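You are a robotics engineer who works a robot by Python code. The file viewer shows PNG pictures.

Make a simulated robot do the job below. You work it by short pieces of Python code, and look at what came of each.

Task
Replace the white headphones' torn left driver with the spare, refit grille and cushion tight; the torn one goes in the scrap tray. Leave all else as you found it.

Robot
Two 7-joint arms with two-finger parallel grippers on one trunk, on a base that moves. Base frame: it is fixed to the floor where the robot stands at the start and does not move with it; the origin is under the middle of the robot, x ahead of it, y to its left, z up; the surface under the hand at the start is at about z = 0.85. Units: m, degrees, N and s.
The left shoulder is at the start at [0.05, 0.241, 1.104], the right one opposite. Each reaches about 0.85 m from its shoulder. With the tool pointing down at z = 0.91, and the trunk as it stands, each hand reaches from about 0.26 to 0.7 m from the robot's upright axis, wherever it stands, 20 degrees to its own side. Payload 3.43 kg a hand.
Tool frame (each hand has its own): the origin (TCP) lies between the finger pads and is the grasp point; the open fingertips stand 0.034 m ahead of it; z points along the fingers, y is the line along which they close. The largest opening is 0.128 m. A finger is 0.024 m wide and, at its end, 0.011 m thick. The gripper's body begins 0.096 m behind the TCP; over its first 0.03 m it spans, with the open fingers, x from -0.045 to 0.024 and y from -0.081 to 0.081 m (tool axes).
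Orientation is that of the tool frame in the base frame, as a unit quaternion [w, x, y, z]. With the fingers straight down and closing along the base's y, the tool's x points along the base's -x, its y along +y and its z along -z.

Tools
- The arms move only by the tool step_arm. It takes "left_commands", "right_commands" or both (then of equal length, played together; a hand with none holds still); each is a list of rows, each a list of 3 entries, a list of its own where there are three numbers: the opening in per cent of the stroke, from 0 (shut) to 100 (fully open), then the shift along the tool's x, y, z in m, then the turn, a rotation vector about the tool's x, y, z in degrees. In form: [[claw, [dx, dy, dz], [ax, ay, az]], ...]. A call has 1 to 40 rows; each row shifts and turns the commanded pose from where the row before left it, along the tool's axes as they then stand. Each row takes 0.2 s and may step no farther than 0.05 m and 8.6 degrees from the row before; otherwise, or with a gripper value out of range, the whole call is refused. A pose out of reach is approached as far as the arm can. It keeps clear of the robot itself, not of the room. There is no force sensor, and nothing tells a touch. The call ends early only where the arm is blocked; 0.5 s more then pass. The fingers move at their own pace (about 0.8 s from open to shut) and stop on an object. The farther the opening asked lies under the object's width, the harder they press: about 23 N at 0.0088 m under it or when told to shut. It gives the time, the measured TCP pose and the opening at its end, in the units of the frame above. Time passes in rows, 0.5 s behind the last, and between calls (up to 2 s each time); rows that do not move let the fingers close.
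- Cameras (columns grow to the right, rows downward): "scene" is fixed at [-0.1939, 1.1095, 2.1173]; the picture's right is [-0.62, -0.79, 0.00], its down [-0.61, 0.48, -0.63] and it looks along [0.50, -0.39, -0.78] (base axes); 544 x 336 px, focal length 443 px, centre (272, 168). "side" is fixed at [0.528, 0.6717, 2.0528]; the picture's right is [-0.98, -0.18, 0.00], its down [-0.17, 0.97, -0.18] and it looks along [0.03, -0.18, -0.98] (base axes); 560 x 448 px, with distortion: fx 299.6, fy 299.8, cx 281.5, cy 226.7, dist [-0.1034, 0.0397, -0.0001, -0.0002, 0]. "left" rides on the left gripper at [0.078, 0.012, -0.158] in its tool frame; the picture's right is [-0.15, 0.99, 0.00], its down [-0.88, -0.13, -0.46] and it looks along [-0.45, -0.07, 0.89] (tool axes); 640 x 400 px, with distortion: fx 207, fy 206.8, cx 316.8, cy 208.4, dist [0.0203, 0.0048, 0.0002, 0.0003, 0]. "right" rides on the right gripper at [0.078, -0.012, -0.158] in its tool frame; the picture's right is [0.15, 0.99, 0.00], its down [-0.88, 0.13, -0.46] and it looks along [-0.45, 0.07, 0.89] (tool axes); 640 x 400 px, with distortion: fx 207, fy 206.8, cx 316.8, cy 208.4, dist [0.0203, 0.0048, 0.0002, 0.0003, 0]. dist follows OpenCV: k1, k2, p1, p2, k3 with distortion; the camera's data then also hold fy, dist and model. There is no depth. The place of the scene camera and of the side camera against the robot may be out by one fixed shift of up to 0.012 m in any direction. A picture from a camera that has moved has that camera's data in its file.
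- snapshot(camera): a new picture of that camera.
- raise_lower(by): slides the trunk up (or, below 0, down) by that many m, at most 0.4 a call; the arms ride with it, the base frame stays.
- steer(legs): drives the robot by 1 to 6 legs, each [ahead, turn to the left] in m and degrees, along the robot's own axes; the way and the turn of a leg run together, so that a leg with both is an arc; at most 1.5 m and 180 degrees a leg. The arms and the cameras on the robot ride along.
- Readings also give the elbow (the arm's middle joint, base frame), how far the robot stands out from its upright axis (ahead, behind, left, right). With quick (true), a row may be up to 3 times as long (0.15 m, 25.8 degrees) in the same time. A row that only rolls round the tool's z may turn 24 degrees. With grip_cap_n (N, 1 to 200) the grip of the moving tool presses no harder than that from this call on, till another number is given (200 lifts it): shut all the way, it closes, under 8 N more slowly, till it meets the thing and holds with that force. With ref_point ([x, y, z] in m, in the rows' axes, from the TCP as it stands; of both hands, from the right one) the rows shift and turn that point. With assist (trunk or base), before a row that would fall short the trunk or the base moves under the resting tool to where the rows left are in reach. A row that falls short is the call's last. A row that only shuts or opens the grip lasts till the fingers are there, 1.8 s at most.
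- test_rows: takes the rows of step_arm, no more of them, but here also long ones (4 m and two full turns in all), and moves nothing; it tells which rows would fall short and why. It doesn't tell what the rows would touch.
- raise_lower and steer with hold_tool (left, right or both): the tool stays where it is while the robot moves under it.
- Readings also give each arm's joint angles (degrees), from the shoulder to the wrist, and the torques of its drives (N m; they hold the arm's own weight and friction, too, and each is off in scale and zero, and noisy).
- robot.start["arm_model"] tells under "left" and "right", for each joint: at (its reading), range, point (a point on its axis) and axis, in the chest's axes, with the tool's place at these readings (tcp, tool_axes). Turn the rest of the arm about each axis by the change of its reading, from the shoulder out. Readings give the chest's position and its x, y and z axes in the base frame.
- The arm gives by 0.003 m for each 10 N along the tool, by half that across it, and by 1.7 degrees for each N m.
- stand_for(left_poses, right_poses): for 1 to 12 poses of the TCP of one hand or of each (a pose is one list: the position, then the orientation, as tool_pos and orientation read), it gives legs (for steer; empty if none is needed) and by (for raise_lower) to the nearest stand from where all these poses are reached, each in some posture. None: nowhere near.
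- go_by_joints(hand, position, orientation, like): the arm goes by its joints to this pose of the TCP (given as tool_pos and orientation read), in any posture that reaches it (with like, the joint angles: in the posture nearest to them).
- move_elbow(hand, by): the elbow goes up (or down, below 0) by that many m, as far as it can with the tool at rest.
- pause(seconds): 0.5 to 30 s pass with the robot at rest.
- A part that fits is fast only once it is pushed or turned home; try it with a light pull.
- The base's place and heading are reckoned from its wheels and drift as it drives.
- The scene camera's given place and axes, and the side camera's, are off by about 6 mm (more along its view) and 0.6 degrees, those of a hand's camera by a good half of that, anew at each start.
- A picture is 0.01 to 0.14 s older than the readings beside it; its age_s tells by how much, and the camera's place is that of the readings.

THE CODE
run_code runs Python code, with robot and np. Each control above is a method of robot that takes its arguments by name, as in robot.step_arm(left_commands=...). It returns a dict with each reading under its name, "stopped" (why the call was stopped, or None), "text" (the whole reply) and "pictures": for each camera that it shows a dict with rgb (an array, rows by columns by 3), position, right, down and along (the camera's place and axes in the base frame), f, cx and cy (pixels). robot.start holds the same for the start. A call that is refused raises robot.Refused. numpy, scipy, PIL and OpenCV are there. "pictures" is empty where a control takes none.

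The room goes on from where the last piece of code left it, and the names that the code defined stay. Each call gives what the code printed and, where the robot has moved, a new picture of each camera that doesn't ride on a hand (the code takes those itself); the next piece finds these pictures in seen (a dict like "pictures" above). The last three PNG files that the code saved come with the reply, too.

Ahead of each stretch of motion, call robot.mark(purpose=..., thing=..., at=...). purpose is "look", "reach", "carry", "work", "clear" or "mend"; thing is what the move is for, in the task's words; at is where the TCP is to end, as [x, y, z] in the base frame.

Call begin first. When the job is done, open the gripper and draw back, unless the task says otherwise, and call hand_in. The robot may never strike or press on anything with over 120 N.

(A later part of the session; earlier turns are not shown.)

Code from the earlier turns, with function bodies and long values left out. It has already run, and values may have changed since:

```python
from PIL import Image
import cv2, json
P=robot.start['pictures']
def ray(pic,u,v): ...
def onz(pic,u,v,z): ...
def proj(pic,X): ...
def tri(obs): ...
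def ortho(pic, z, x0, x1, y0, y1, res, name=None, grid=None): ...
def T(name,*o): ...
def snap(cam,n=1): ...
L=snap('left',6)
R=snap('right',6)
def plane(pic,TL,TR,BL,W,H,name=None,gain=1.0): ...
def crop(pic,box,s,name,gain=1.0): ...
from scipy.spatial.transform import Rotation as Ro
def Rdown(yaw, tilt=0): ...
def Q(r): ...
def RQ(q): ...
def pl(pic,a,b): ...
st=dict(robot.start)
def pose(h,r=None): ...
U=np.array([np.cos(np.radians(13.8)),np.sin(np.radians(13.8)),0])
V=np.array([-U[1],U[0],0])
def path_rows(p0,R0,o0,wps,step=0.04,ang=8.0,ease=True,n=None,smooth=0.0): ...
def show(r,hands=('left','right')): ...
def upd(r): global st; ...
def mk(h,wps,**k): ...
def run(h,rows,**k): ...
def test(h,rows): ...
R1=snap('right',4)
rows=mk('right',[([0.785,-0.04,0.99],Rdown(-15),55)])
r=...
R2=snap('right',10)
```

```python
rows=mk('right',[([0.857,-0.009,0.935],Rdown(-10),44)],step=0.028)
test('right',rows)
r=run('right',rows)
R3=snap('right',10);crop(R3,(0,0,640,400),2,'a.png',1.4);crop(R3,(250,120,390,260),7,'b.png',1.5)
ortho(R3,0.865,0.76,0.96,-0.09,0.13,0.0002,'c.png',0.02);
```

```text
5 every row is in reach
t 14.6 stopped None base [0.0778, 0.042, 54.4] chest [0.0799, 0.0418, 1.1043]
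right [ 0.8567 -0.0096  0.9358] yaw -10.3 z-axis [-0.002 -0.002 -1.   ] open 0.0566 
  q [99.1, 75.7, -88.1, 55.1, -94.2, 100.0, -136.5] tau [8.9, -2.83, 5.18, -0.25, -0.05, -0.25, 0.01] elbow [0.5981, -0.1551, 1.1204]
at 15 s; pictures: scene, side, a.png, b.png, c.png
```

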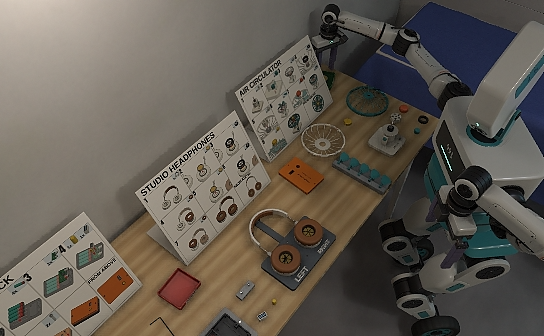

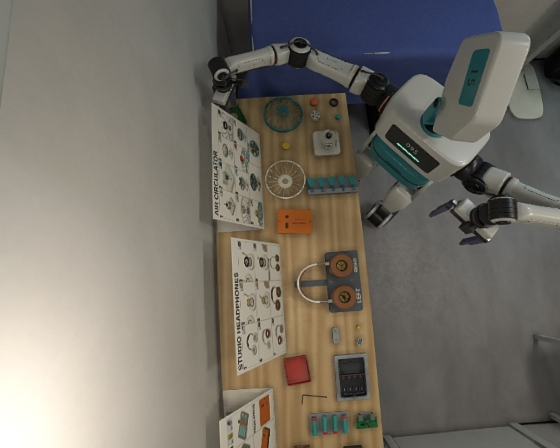

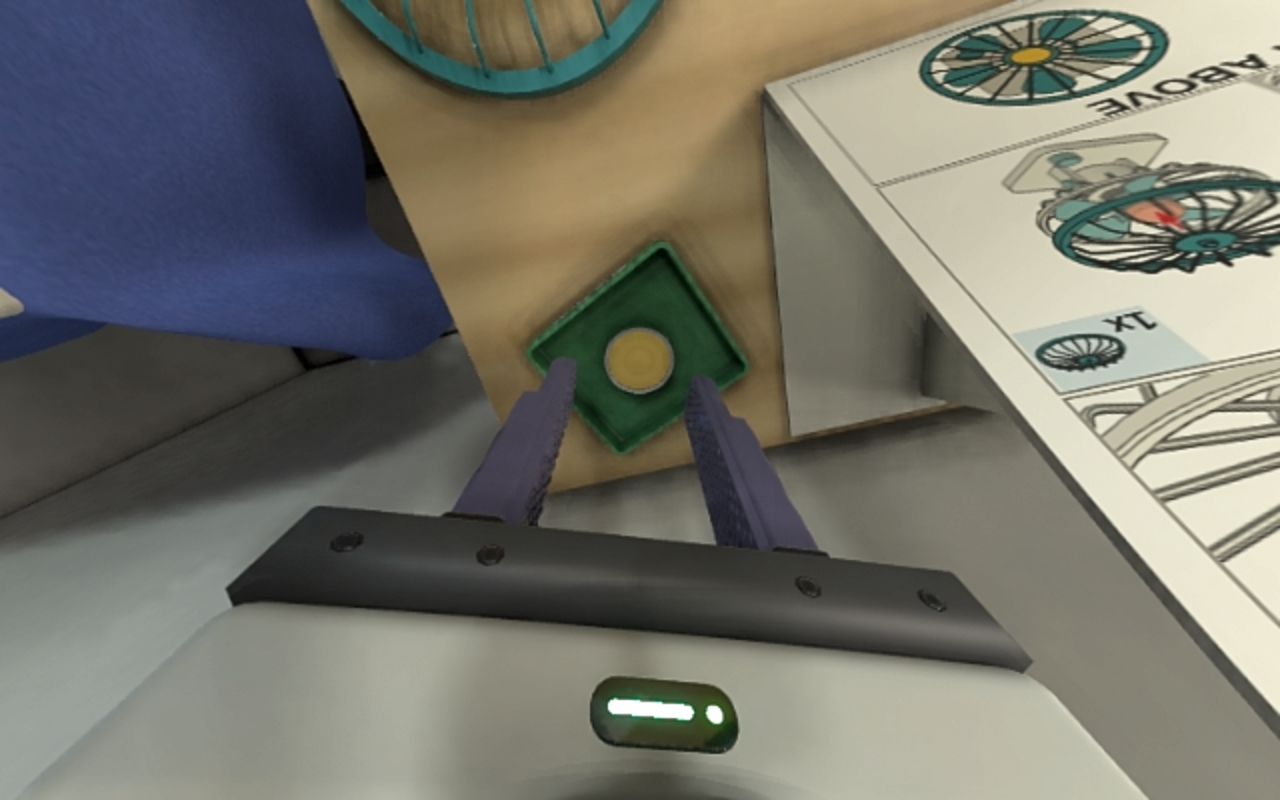

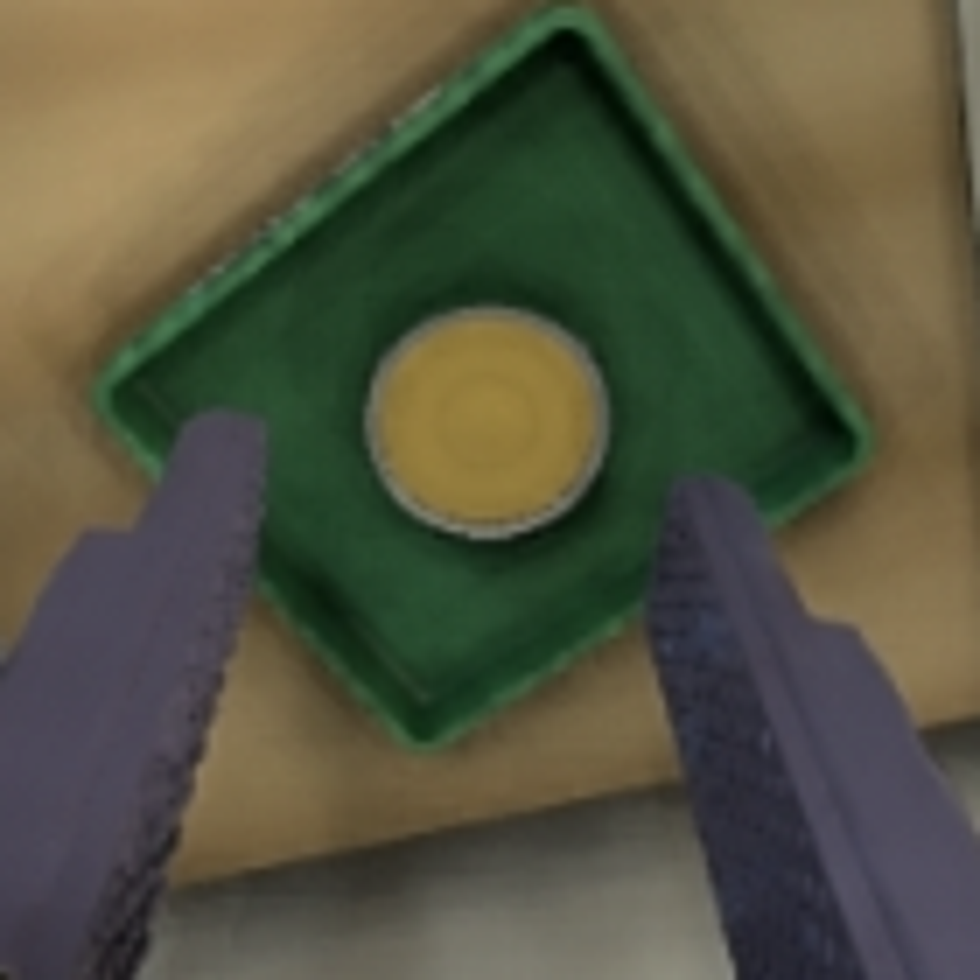

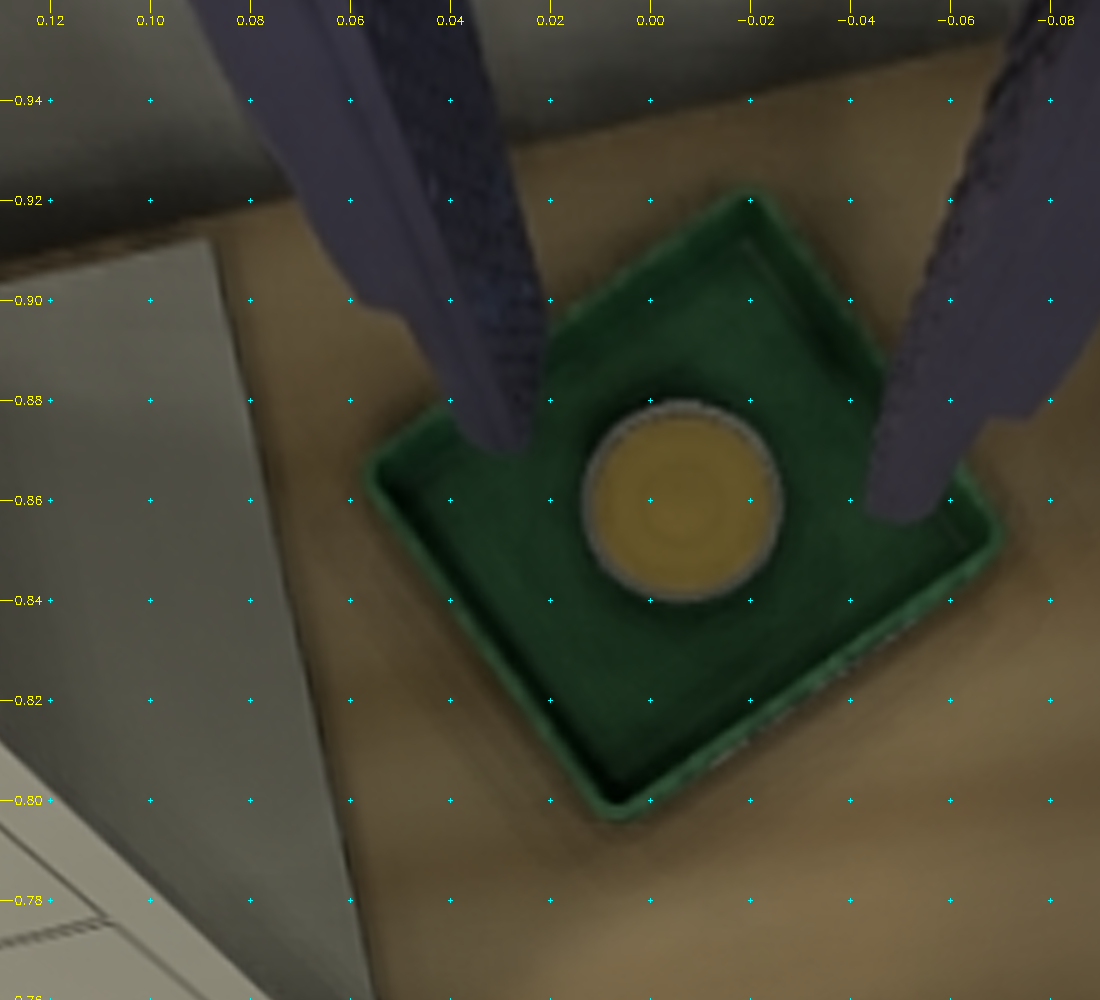

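```python
R3s=dict(st)
def toolcam(pic,p,Rr):
    q=dict(pic);q['position']=Rr.inv().apply(pic['position']-p)
    for k in ('right','down','along'): q[k]=Rr.inv().apply(pic[k])
    return q
tc=toolcam(R3,*pose('right'));print({k:np.round(tc[k],4) for k in ('position','right','down','along')})
def zoom(pic,c,half,s,pts=None,gain=1.5):
    x0,y0=int(c[0]-half),int(c[1]-half)
    a=np.clip(pic['rgb'][y0:y0+2*half,x0:x0+2*half]*float(gain),0,255).astype(np.uint8)
    a=cv2.resize(a,None,fx=s,fy=s,interpolation=cv2.INTER_CUBIC)
    if pts is not None:
        for u,v in pts: cv2.drawMarker(a,(int(round((u-x0+.5)*s-.5)),int(round((v-y0+.5)*s-.5))),(255,0,0),cv2.MARKER_CROSS,9,1)
    cv2.putText(a,'%d,%d'%(x0,y0),(3,14),0,0.5,(255,255,0),1)
    return a
tiles=[]
for pic,o in ((R,0.1282),(R2,0.0707),(R3,0.0566)):
    row=[]
    for sg in (-1,1):
        pts=proj(tc,[[0.012,sg*o/2,0.034],[-0.012,sg*o/2,0.034],[0.012,sg*(o/2+0.011),0.034]]);print(o,sg,np.round(pts,1).tolist())
        row.append(zoom(pic,pts[:2].mean(0),20,10,pts,1.8))
    tiles.append(np.vstack(row))
Image.fromarray(np.hstack(tiles)).save('a.png')
```

```text
{'position': array([ 0.077 , -0.0114, -0.1572]), 'right': array([ 0.1489,  0.9888, -0.0025]), 'down': array([-0.8795,  0.1313, -0.4575]), 'along': array([-0.4521,  0.0703,  0.8892])}
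0.1282 -1 [[250.8, 168.9], [250.7, 192.2], [238.8, 167.2]]
0.1282 1 [[382.2, 187.7], [375.4, 209.0], [393.0, 189.2]]
0.0707 -1 [[281.3, 173.3], [279.6, 196.1], [269.7, 171.6]]
0.0707 1 [[353.7, 183.7], [348.3, 205.4], [364.6, 185.2]]
0.0566 -1 [[288.7, 174.4], [286.6, 197.0], [277.2, 172.7]]
0.0566 1 [[346.6, 182.7], [341.6, 204.5], [357.6, 184.2]]
at 15 s; pictures: a.png
```

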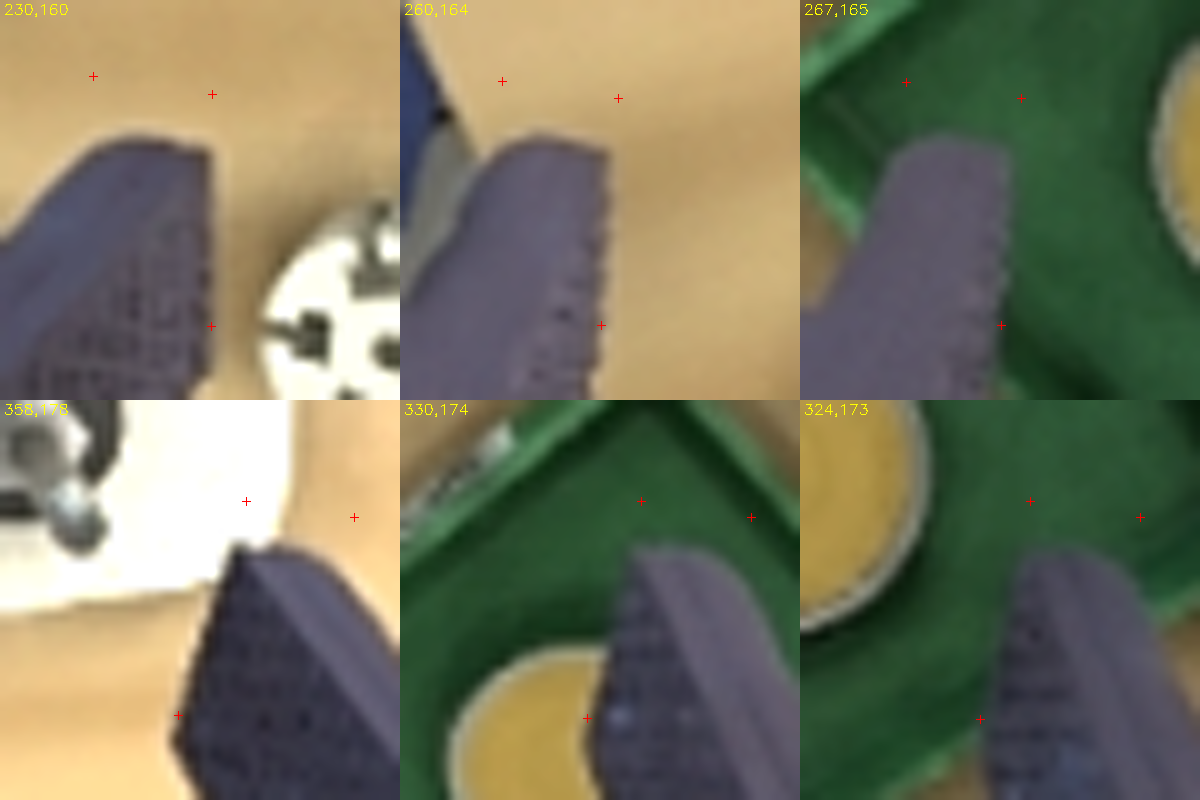

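```python
from scipy.optimize import least_squares
from scipy.ndimage import map_coordinates
# nominal mounts (tool frame), averaged from the start picture
NOM={}
for h,pic in (('right',P['right']),('left',P['left'])):
    t=toolcam(pic,*pose(h,robot.start));NOM[h]=t;print(h,{k:np.round(t[k],4) for k in ('position','right','down','along')})
for h,sg in (('right',-1),('left',1)):
    NOM[h]['position']=np.array([0.078,0.012*sg,-0.158])
CAL={'right':np.zeros(6),'left':np.zeros(6)}
def corr(pic,c):
    # c: shift and turn in the camera's own axes
    M=np.stack([pic['right'],pic['down'],pic['along']],1);q=dict(pic)
    q['position']=np.array(pic['position'])+M@c[:3];M2=M@Ro.from_rotvec(c[3:]).as_matrix()
    q['right'],q['down'],q['along']=M2.T;return q
fingR=[(0.1282,-1,1,250.7,174.6),(0.1282,-1,-1,250.7,197.0),(0.1282,1,1,381.0,191.8),(0.1282,1,-1,374.7,211.7),(0.0707,-1,1,280.5,178.5),(0.0707,1,1,353.2,188.0),(0.0707,1,-1,348.0,208.5),(0.0566,-1,1,287.5,179.5),(0.0566,1,1,346.0,187.5)]
def edgepts(pic,C,rad,angs,w=0.002,sign=-1,ch=None):
    g=pic['rgb'].astype(float);g=g.mean(2) if ch is None else g@np.array(ch,float)
    out=[]
    for a in angs:
        rr=np.linspace(rad-w,rad+w,41);X=np.array(C)+np.outer(rr,[np.cos(a),np.sin(a),0]);uv=proj(pic,X)
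        v=map_coordinates(g,[uv[:,1],uv[:,0]],order=3,mode='nearest') if False else cv2.remap(g.astype(np.float32),uv[None,:,0].astype(np.float32),uv[None,:,1].astype(np.float32),cv2.INTER_CUBIC)[0]
        d=np.convolve(np.gradient(v)*sign,np.ones(5)/5,'same');i=np.argmax(d[2:-2])+2;out.append(uv[i])
    return np.array(out)
e2=edgepts(R2,[0.861,-0.0083,.865],0.0203,np.radians(np.arange(-175,0,6)),ch=[1,0,0.5])
e3=edgepts(R3,[0.860,-0.0063,.865],0.0200,np.radians(np.arange(0,360,6)),ch=[1,0,0.5])
def o2px(pic,c,r,z=.865): return proj(pic,[[0.96-r*0.0002,0.13-c*0.0002,z]])[0]
pairs=[((625,803),(615,806)),((380,463),(370,468)),((763,188),(746,192)),((1008,522),(997,535))]
pairs=[(o2px(R2,*a),o2px(R3,*b)) for a,b in pairs]+[(np.array([777/2-.5,229/2-.5]),np.array([765/2-.5,85/2-.5])),(o2px(R2,219,243),o2px(R3,208,240))]
def rimres(pic,e,C,rad):
    X=np.array([onz(pic,u,v,C[2]) for u,v in e]);return (np.linalg.norm(X[:,:2]-C[:2],axis=1)-rad)
def f(x):
    c=x[:6];res=list(c[:3]/0.0033)+list(c[3:]/np.radians(.35))
    t=corr(NOM['right'],c)
    for o,sy,sx,u,v in fingR: res+=list((proj(t,[[sx*x[6],sy*o/2,0.034]])[0]-[u,v])/0.5)
    res.append((x[6]-0.012)/0.001)
    a,b=corr(R2,c),corr(R3,c)
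    res+=list(rimres(a,e2,x[7:10],x[10])/0.002)+list(rimres(b,e3,x[7:10],x[10])/0.002)
    for p,q in pairs: res+=list(np.ravel(tri([(a,*p),(b,*q)])[1])*0)
    return np.array(res)
s=least_squares(f,np.r_[np.zeros(6),0.012,0.86,-0.007,0.865,0.02],x_scale=0.001);x=s.x
print(np.round(x[:3]*1000,2),np.round(np.degrees(x[3:6]),2),np.round(x[6:],4),s.cost)
CAL['right']=x[:6];a,b=corr(R2,x[:6]),corr(R3,x[:6])
for p,q in pairs: T('pair',(a,*p),(b,*q))
Image.fromarray(np.hstack([zoom(R2,e2.mean(0),25,10,e2),zoom(R3,e3.mean(0),25,10,e3)])).save('a.png')
```

```text
right {'position': array([ 0.0767, -0.0118, -0.1594]), 'right': array([ 1.442e-01,  9.896e-01, -3.000e-04]), 'down': array([-0.8812,  0.1282, -0.4551]), 'along': array([-0.4503,  0.0658,  0.8904])}
left {'position': array([ 0.075 ,  0.0133, -0.1567]), 'right': array([-1.488e-01,  9.889e-01, -3.000e-04]), 'down': array([-0.8813, -0.1327, -0.4536]), 'along': array([-0.4486, -0.0671,  0.8912])}
[-0.01 -1.21  0.22] [0.48 0.47 0.28] [ 0.0115  0.857  -0.0046  0.8638  0.0204] 10.583542086496877
pair [0.7962 0.0086 0.8641] [array([ 0.4, -0.2]), array([-0.6,  0.3])]
pair [0.8625 0.0565 0.8675] [array([ 0.4, -0.1]), array([-0.6,  0.1])]
pair [ 0.9256 -0.0183  0.8534] [array([ 0.4, -0.5]), array([-0.6,  0.6])]
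pair [ 0.8499 -0.0673  0.8664] [array([ 0.5, -0.6]), array([-0.8,  0.7])]
pair [0.7301 0.0571 0.8507] [array([ 0.2, -0.1]), array([-0.4,  0.1])]
pair [0.9117 0.0917 0.8598] [array([0.4, 0. ]), array([-0.5, -0. ])]
at 15 s; pictures: a.png
```

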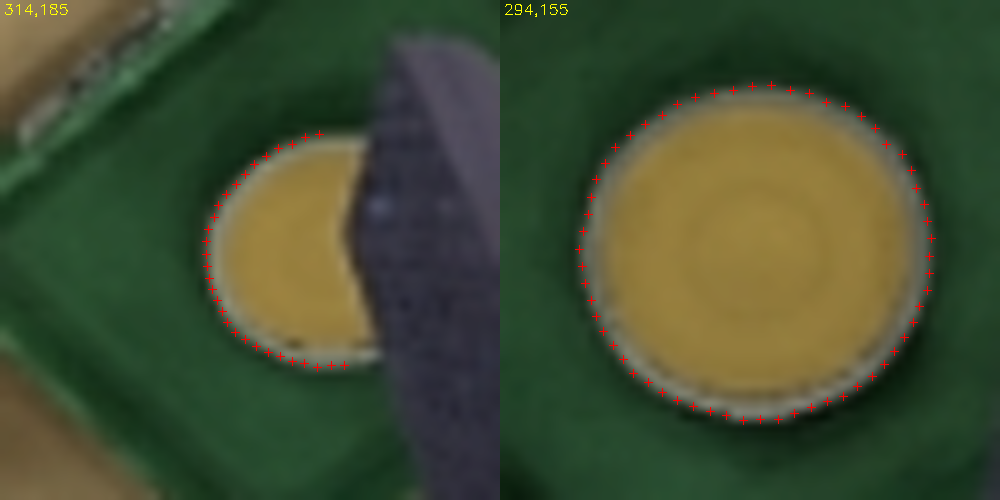

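```python
TC={'right':corr(NOM['right'],CAL['right'])}
def intool(h,pic=None):
    t=dict(TC[h]);
    if pic is not None: t['rgb']=pic['rgb']
    return t
def fitcirc(X):
    A=np.c_[2*X[:,0],2*X[:,1],np.ones(len(X))];b=(X[:,:2]**2).sum(1);s=np.linalg.lstsq(A,b,rcond=None)[0]
    return s[:2],np.sqrt(s[2]+s[0]**2+s[1]**2)
c,rad=fitcirc(np.array([onz(TC['right'],u,v,0.0718) for u,v in e3]));print(c,rad)
p,Rr=pose('right');tgt=p+Rr.apply([c[0],c[1],0.0718]);print(tgt)
G=np.array([tgt[0],tgt[1],0.8925])
r=run('right',mk('right',[(G+[0,0,0.015],Rdown(-10),43),(G,Rdown(-10),43)],step=0.012))
R4=snap('right',10);crop(R4,(250,120,390,260),7,'a.png',1.5)
e4=edgepts(intool('right',R4),[0,0,0.0285],0.0203,np.radians(np.arange(0,360,6)),w=0.003,ch=[1,0,0.5])
print(fitcirc(np.array([onz(TC['right'],u,v,0.0285) for u,v in e4])))
```

```text
[0.00217967 0.00397885] 0.02017486256041171
[ 0.85511295 -0.00542496  0.8639956 ]
t 16.2 stopped None base [0.0779, 0.042, 54.4] chest [0.0799, 0.0418, 1.1043]
right [ 0.8557 -0.0053  0.8913] yaw -9.6 z-axis [ 0.006  0.003 -1.   ] open 0.0556 
  q [93.1, 76.9, -89.2, 57.8, -91.5, 93.2, -135.4] tau [9.36, -1.32, 5.2, -0.68, 0.04, -0.13, 0.04] elbow [0.599, -0.1625, 1.1092]
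(array([ 0.00039102, -0.00045196]), np.float64(0.020150223709611094))
at 16 s; pictures: scene, side, a.png
```

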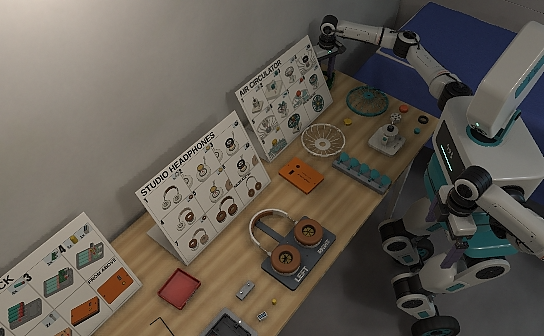

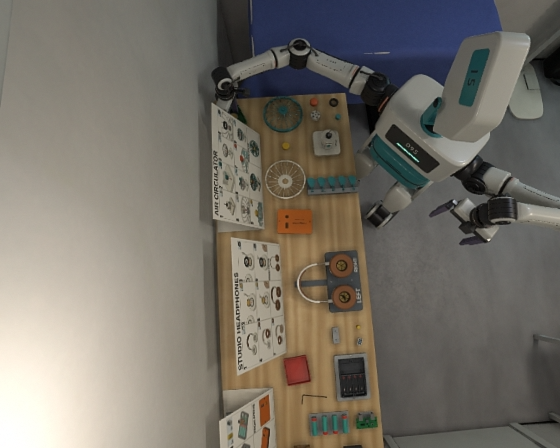

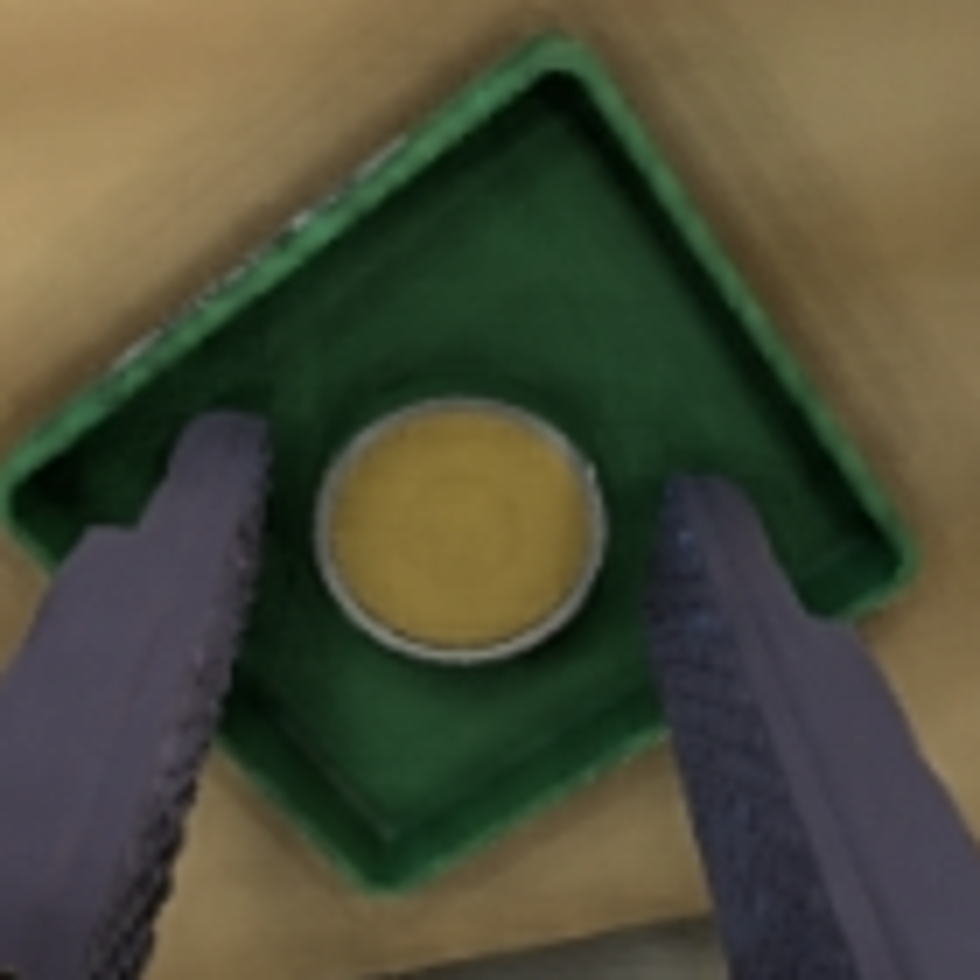

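```python
r=run('right',[[0,[0,0,0],[0,0,0]]],grip_cap_n=14)
R5=snap('right',6)
if 0.034<st['right_opening']<0.043:
    robot.mark(purpose='carry',thing='spare driver',at=[0.62,-0.03,1.02])
    p,Rr=pose('right')
    r=run('right',mk('right',[(p+[-0.002,-0.002,0.04],Rdown(-10),0),([0.80,-0.03,0.99],Rdown(-6),0)],step=0.03,smooth=0.6))
R6=snap('right',6)
Image.fromarray(np.hstack([zoom(R5,(316,195),45,7),zoom(R6,(316,195),45,7)])).save('a.png')
```

```text
t 17.4 stopped None base [0.0779, 0.042, 54.4] chest [0.08, 0.0418, 1.1043]
right [ 0.8557 -0.0051  0.8913] yaw -9.6 z-axis [ 0.006  0.003 -1.   ] open 0.0386 
  q [93.1, 76.9, -89.2, 57.8, -91.5, 93.2, -135.4] tau [8.99, -0.52, 5.27, -0.77, -0.04, -0.16, 0.01] elbow [0.599, -0.1625, 1.1092]
t 19.1 stopped None base [0.0779, 0.042, 54.4] chest [0.08, 0.0419, 1.1043]
right [ 0.7994 -0.03    0.9903] yaw -6.3 z-axis [-0.002  0.002 -1.   ] open 0.0386 
  q [103.8, 85.1, -81.8, 73.8, -95.1, 111.4, -131.7] tau [6.88, -3.62, 5.77, -0.49, 0.03, -0.13, 0.01] elbow [0.5798, -0.2037, 1.1155]
at 19 s; pictures: scene, side, a.png
```

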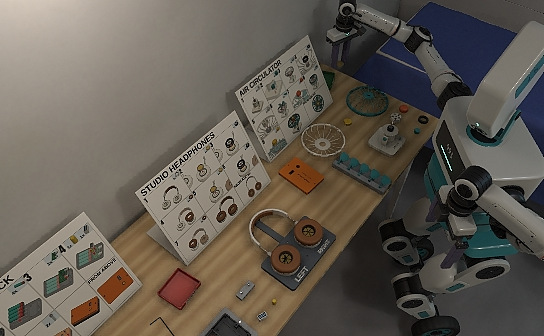

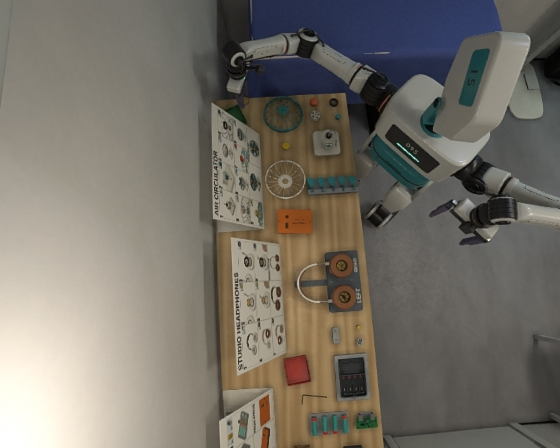

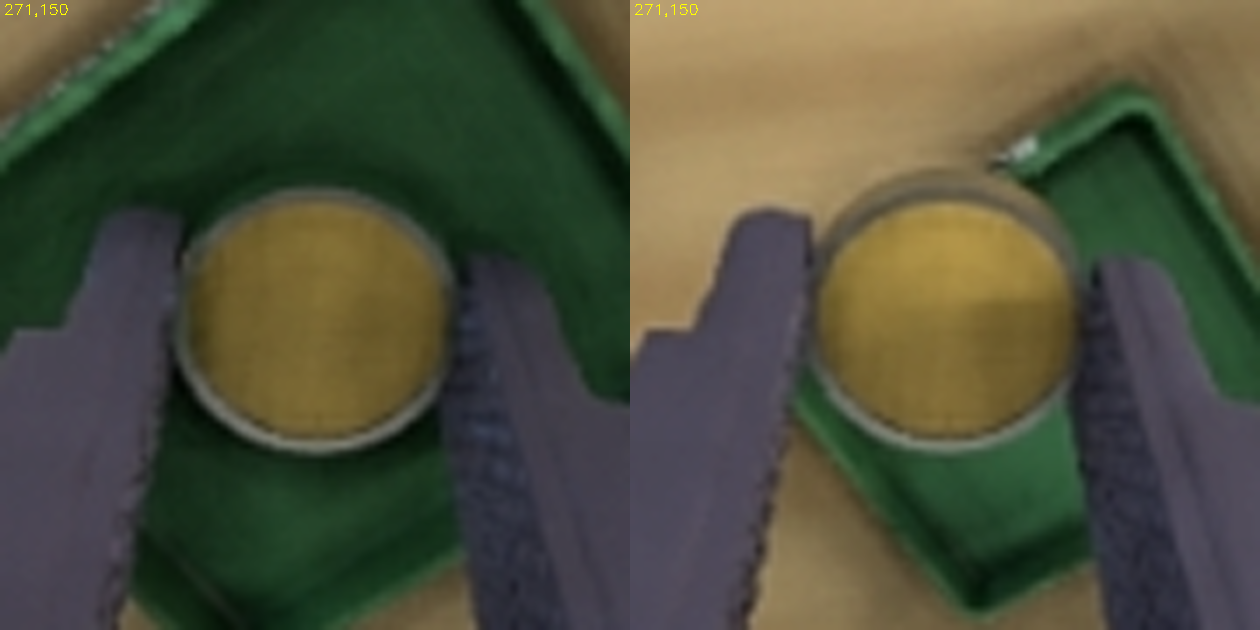

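```python
L1=snap('left',6);D1=snap('side',3);S1=snap('scene',3)
crop(L1,(0,0,640,400),2,'a.png',1.4);crop(D1,(360,300,560,448),6,'b.png',1.4);crop(L,(540,0,640,70),10,'c.png',1.6)
print(onz(L,1240/2,45/2,0),onz(D1,535,337,0),onz(D1,515,425,0),onz(D1,388,437,0))
T('shaft',(R,730/2-.5,381/2-.5),(D1,329,132.5),(S1,395,116))
```

```text
[0.0941239  1.65644804 0.        ] [-1.274584    0.75817921  0.        ] [-1.1599567   1.34167884  0.        ] [-0.32810678  1.54236409  0.        ]
shaft [0.4395 0.0629 0.9872] [array([1.3, 6.9]), array([ 2.2, -3.8]), array([-2.6,  3.5])]
at 19 s; pictures: a.png, b.png, c.png
```

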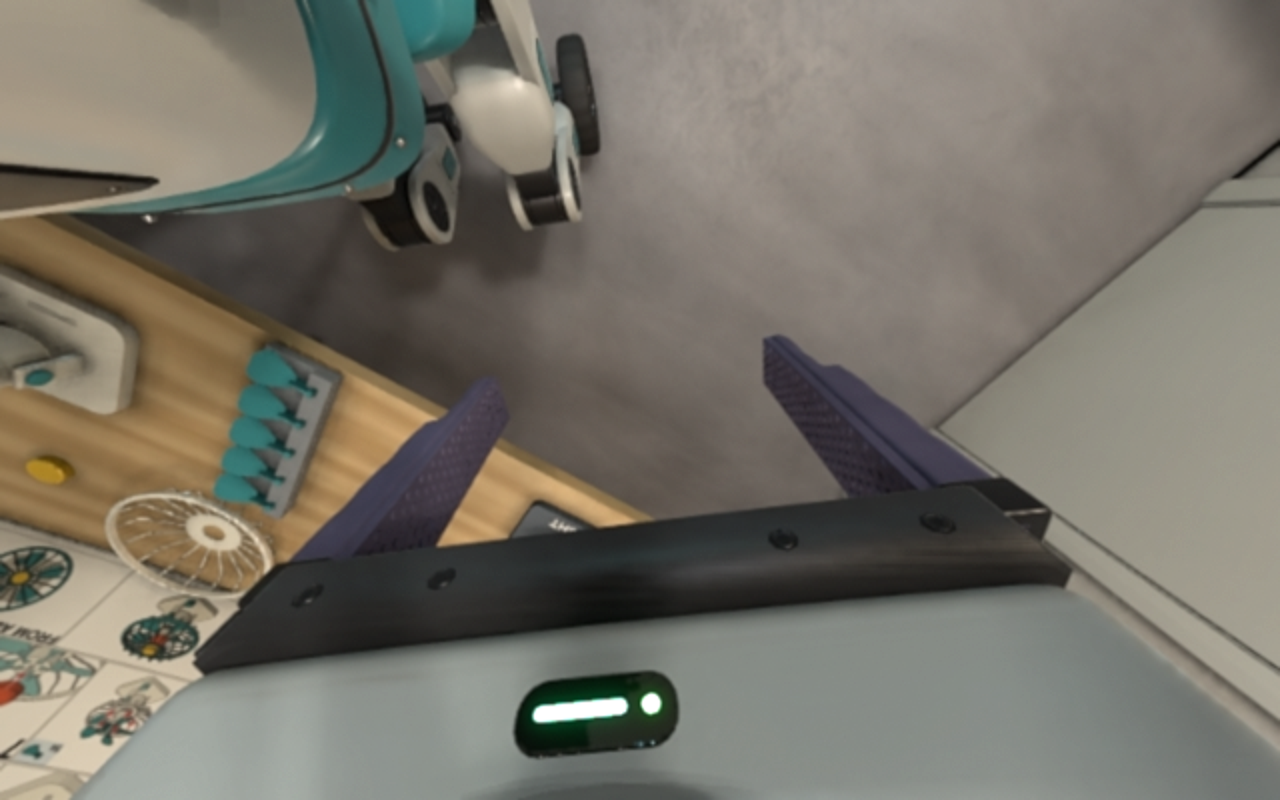

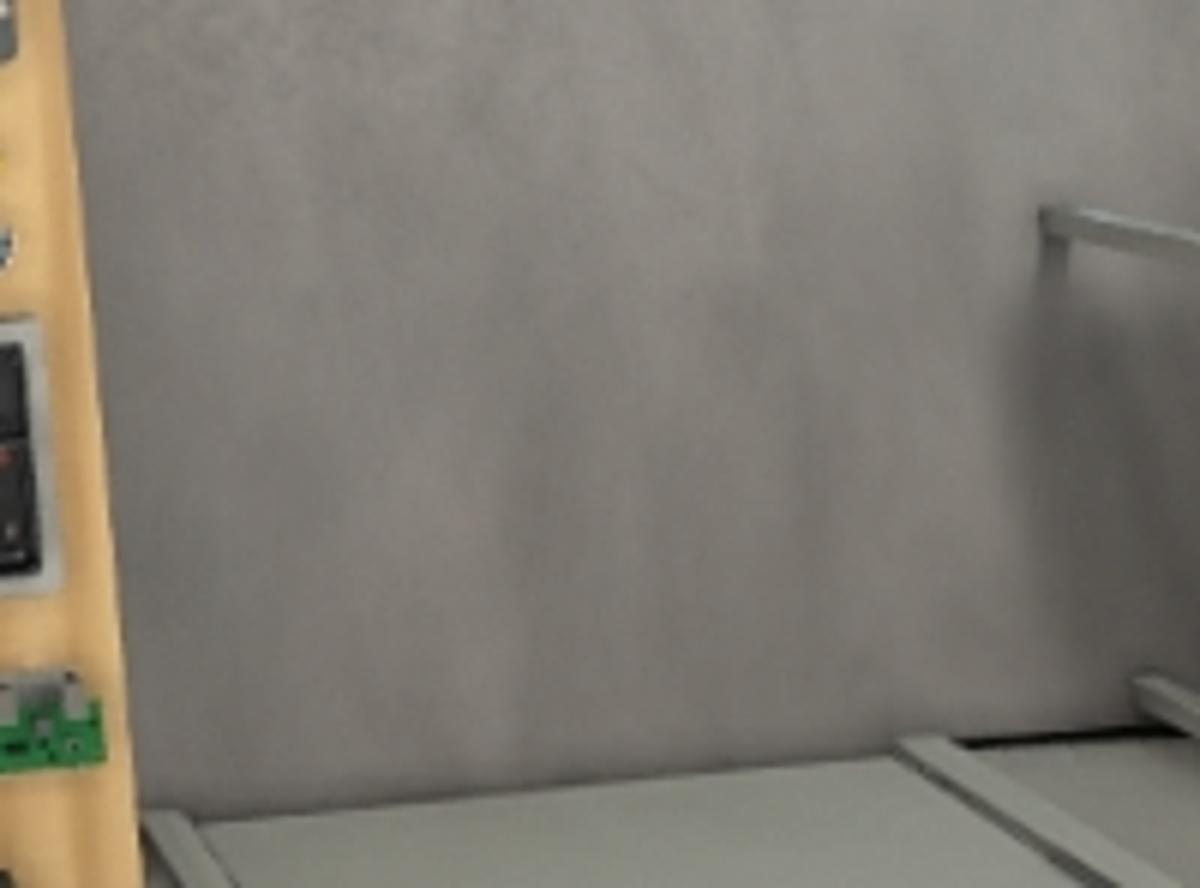

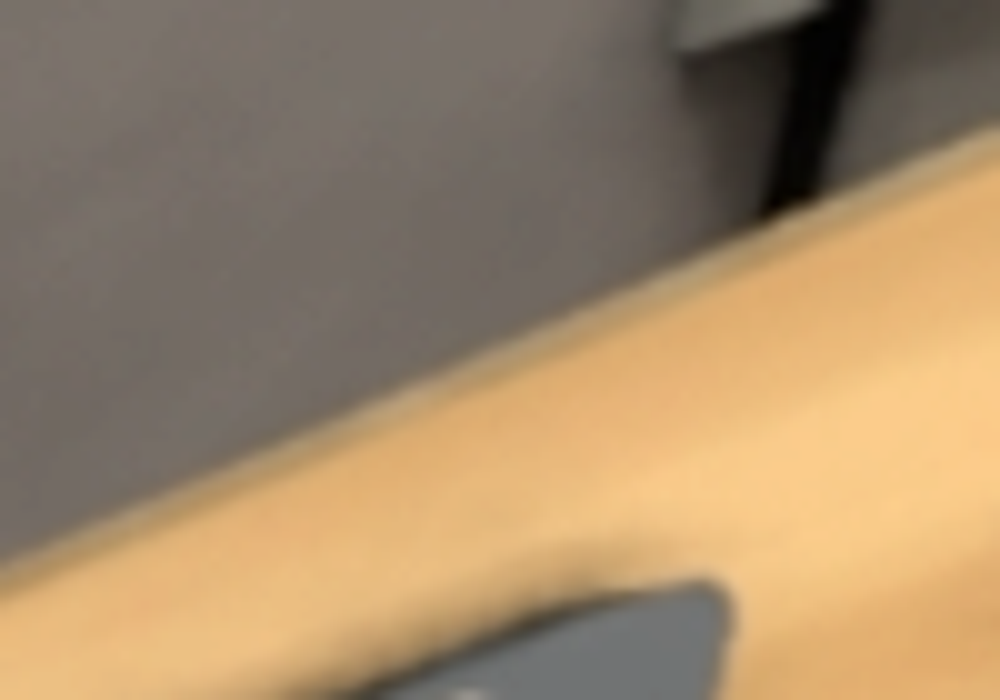

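```python
def endpose(b,legs):
    x,y,h=b;h=np.radians(h)
    for d,a in legs:
        a=np.radians(a);ch=d*np.sinc(a/2/np.pi);x+=ch*np.cos(h+a/2);y+=ch*np.sin(h+a/2);h+=a
    return np.array([x,y,np.degrees(h)])
b0=st['robot x, y, heading']
s=least_squares(lambda v:endpose(b0,[[0.02,v[0]],[v[1],0],[0.10,v[2]]])-[-0.08,0.56,20],[60,.45,-94])
legs=[[0.02,float(s.x[0])],[float(s.x[1]),0],[0.10,float(s.x[2])]];print(legs)
rows=mk('right',[([0.70,0.03,1.005],Rdown(12),0),([0.53,0.19,1.01],Rdown(45),0)],smooth=1.0)
test('right',rows)
```

```text
[[0.02, 60.530601937951275], [0.4596763503952816, 0], [0.1, -94.93060193797727]]
11 every row is in reach
at 19 s; pictures: scene, side
```

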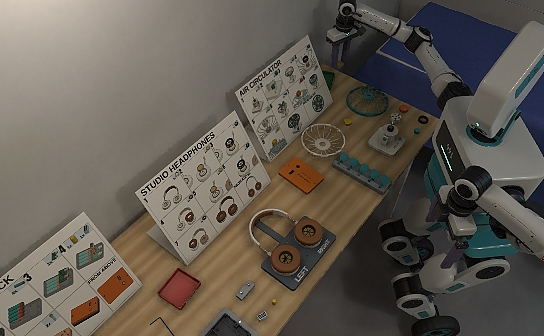

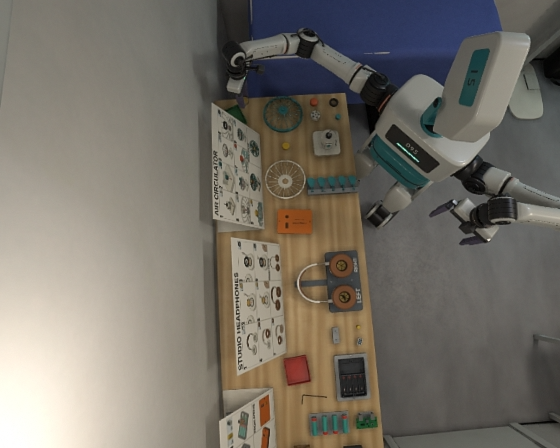

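```python
robot.mark(purpose='carry',thing='spare driver',at=[0.376,0.427,1.01])
r=run('right',rows)
print(r['stands out'])
if not r['stopped']:
    r=robot.steer(legs=legs);upd(r);show(r);print(r['text'][-80:])
R7=snap('right',6);L2=snap('left',6)
crop(R7,(0,0,640,400),2,'a.png',1.3);crop(L2,(0,0,640,400),2,'b.png',1.3)
```

```text
t 21.8 stopped None base [0.0778, 0.042, 54.4] chest [0.078, 0.0411, 1.1017]
right [0.5307 0.1892 1.0104] yaw 45.0 z-axis [-0.003 -0.008 -1.   ] open 0.0386 
  q [107.1, 61.2, -82.7, 113.6, -72.7, 107.2, -115.4] tau [9.64, -1.06, 5.99, -2.09, 0.03, -0.33, 0.12] elbow [0.6062, -0.0823, 1.1543]
[0.434, 0.28, 0.569, 0.568]
t 31.4 stopped None base [-0.0599, 0.5562, 20.1] chest [-0.0597, 0.5561, 1.1011]
left [0.0836 0.9017 1.1015] yaw 20.4 z-axis [ 0.001 -0.004 -1.   ] open 0.1281 
  q [1.6, 122.1, 40.0, 125.7, -39.4, 98.3, -128.7] tau [3.5, 3.71, 3.0, -3.62, 0.02, -0.01, 0.02] elbow [-0.1752, 1.0436, 1.2799]
right [0.397  0.4278 1.0097] yaw 11.1 z-axis [-0.004 -0.    -1.   ] open 0.0386 
  q [106.8, 61.5, -82.4, 113.9, -72.7, 107.0, -115.4] tau [9.68, -1.22, 5.48, -2.21, -0.08, -0.2, 0.04] elbow [0.3092, 0.1571, 1.1537]
 axes: [[0.938, 0.3465, 0.0002], [-0.3465, 0.938, 0.0], [-0.0002, -0.0001, 1.0]]
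at 31 s; pictures: scene, side, a.png, b.png
```

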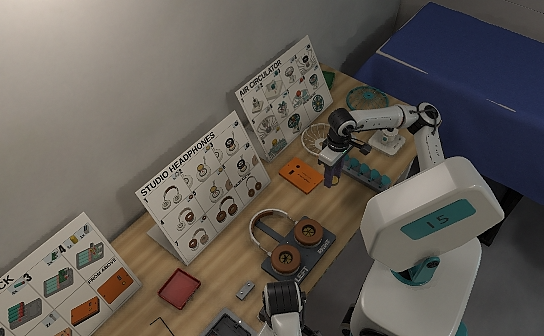

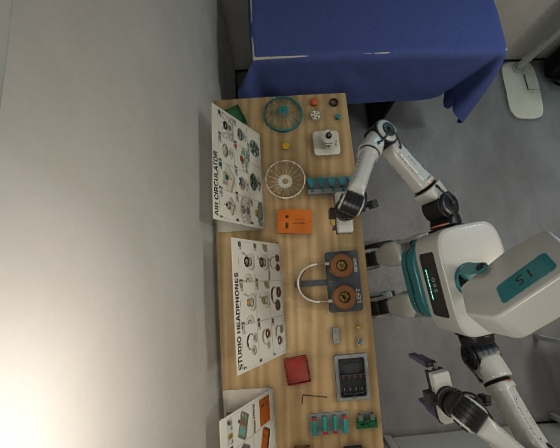

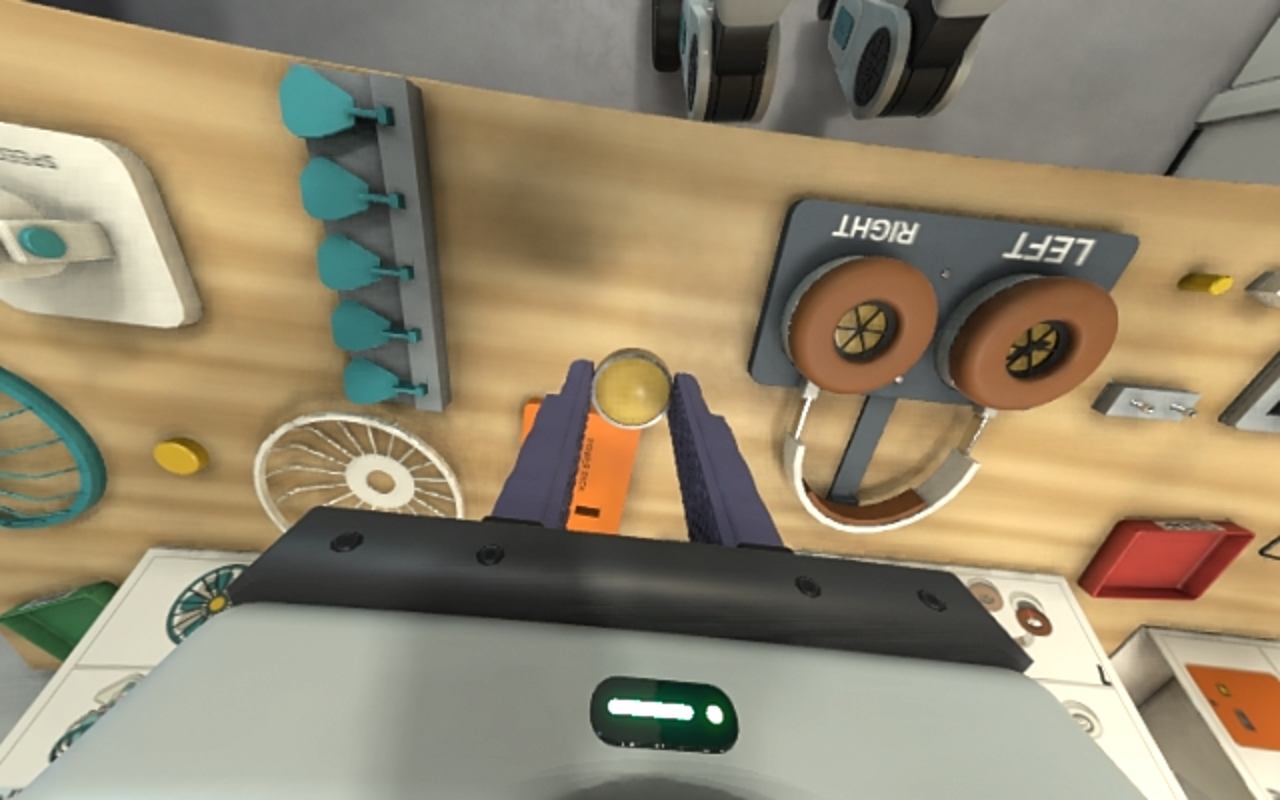

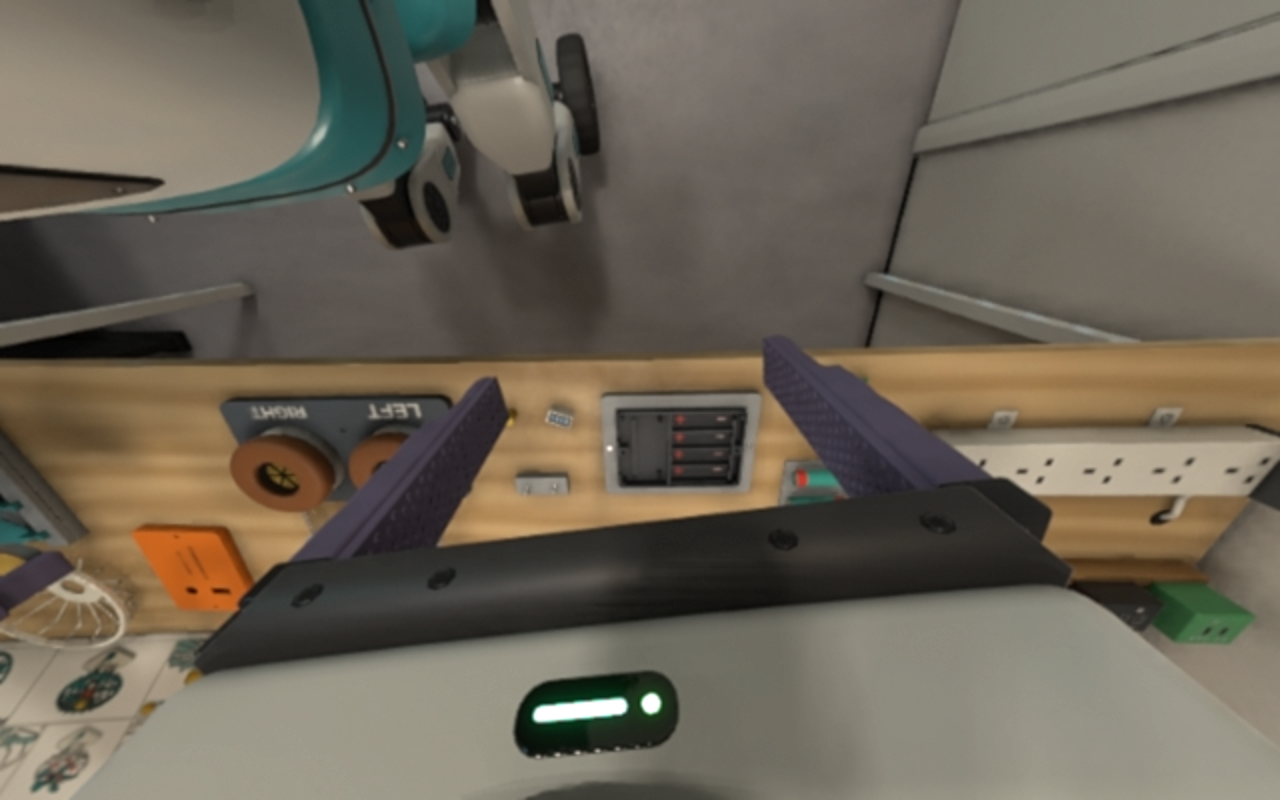

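```python
R7=snap('right',12);L2=snap('left',12)
crop(R7,(370,90,580,275),6,'a.png',1.3);crop(R7,(470,250,640,390),7,'b.png',1.3)
tiles=[]
for sg in (-1,1):
    o=0.1281
    pts=proj(NOM['left'],[[0.0115,sg*o/2,0.034],[-0.0115,sg*o/2,0.034]]);print(o,sg,np.round(pts,1).tolist())
    tiles.append(np.hstack([zoom(pic,pts[:2].mean(0),20,10,pts,1.8) for pic in (L,L1,L2)]))
Image.fromarray(np.vstack(tiles)).save('c.png')
for h,pic in (('right',R7),('left',L2)):
    t=toolcam(pic,*pose(h));print(h,{k:np.round(t[k],4).tolist() for k in ('position','right','down','along')})
```

```text
0.1281 -1 [[251.0, 189.9], [257.4, 210.2]]
0.1281 1 [[381.3, 171.2], [381.4, 193.3]]
right {'position': [0.0764, -0.0119, -0.1584], 'right': [0.1467, 0.9892, -0.0013], 'down': [-0.8811, 0.1301, -0.4545], 'along': [-0.4493, 0.0679, 0.8907]}
left {'position': [0.0761, 0.012, -0.1589], 'right': [-0.1491, 0.9888, 0.0023], 'down': [-0.8805, -0.1318, -0.4555], 'along': [-0.4501, -0.07, 0.8903]}
at 31 s; pictures: a.png, b.png, c.png
```

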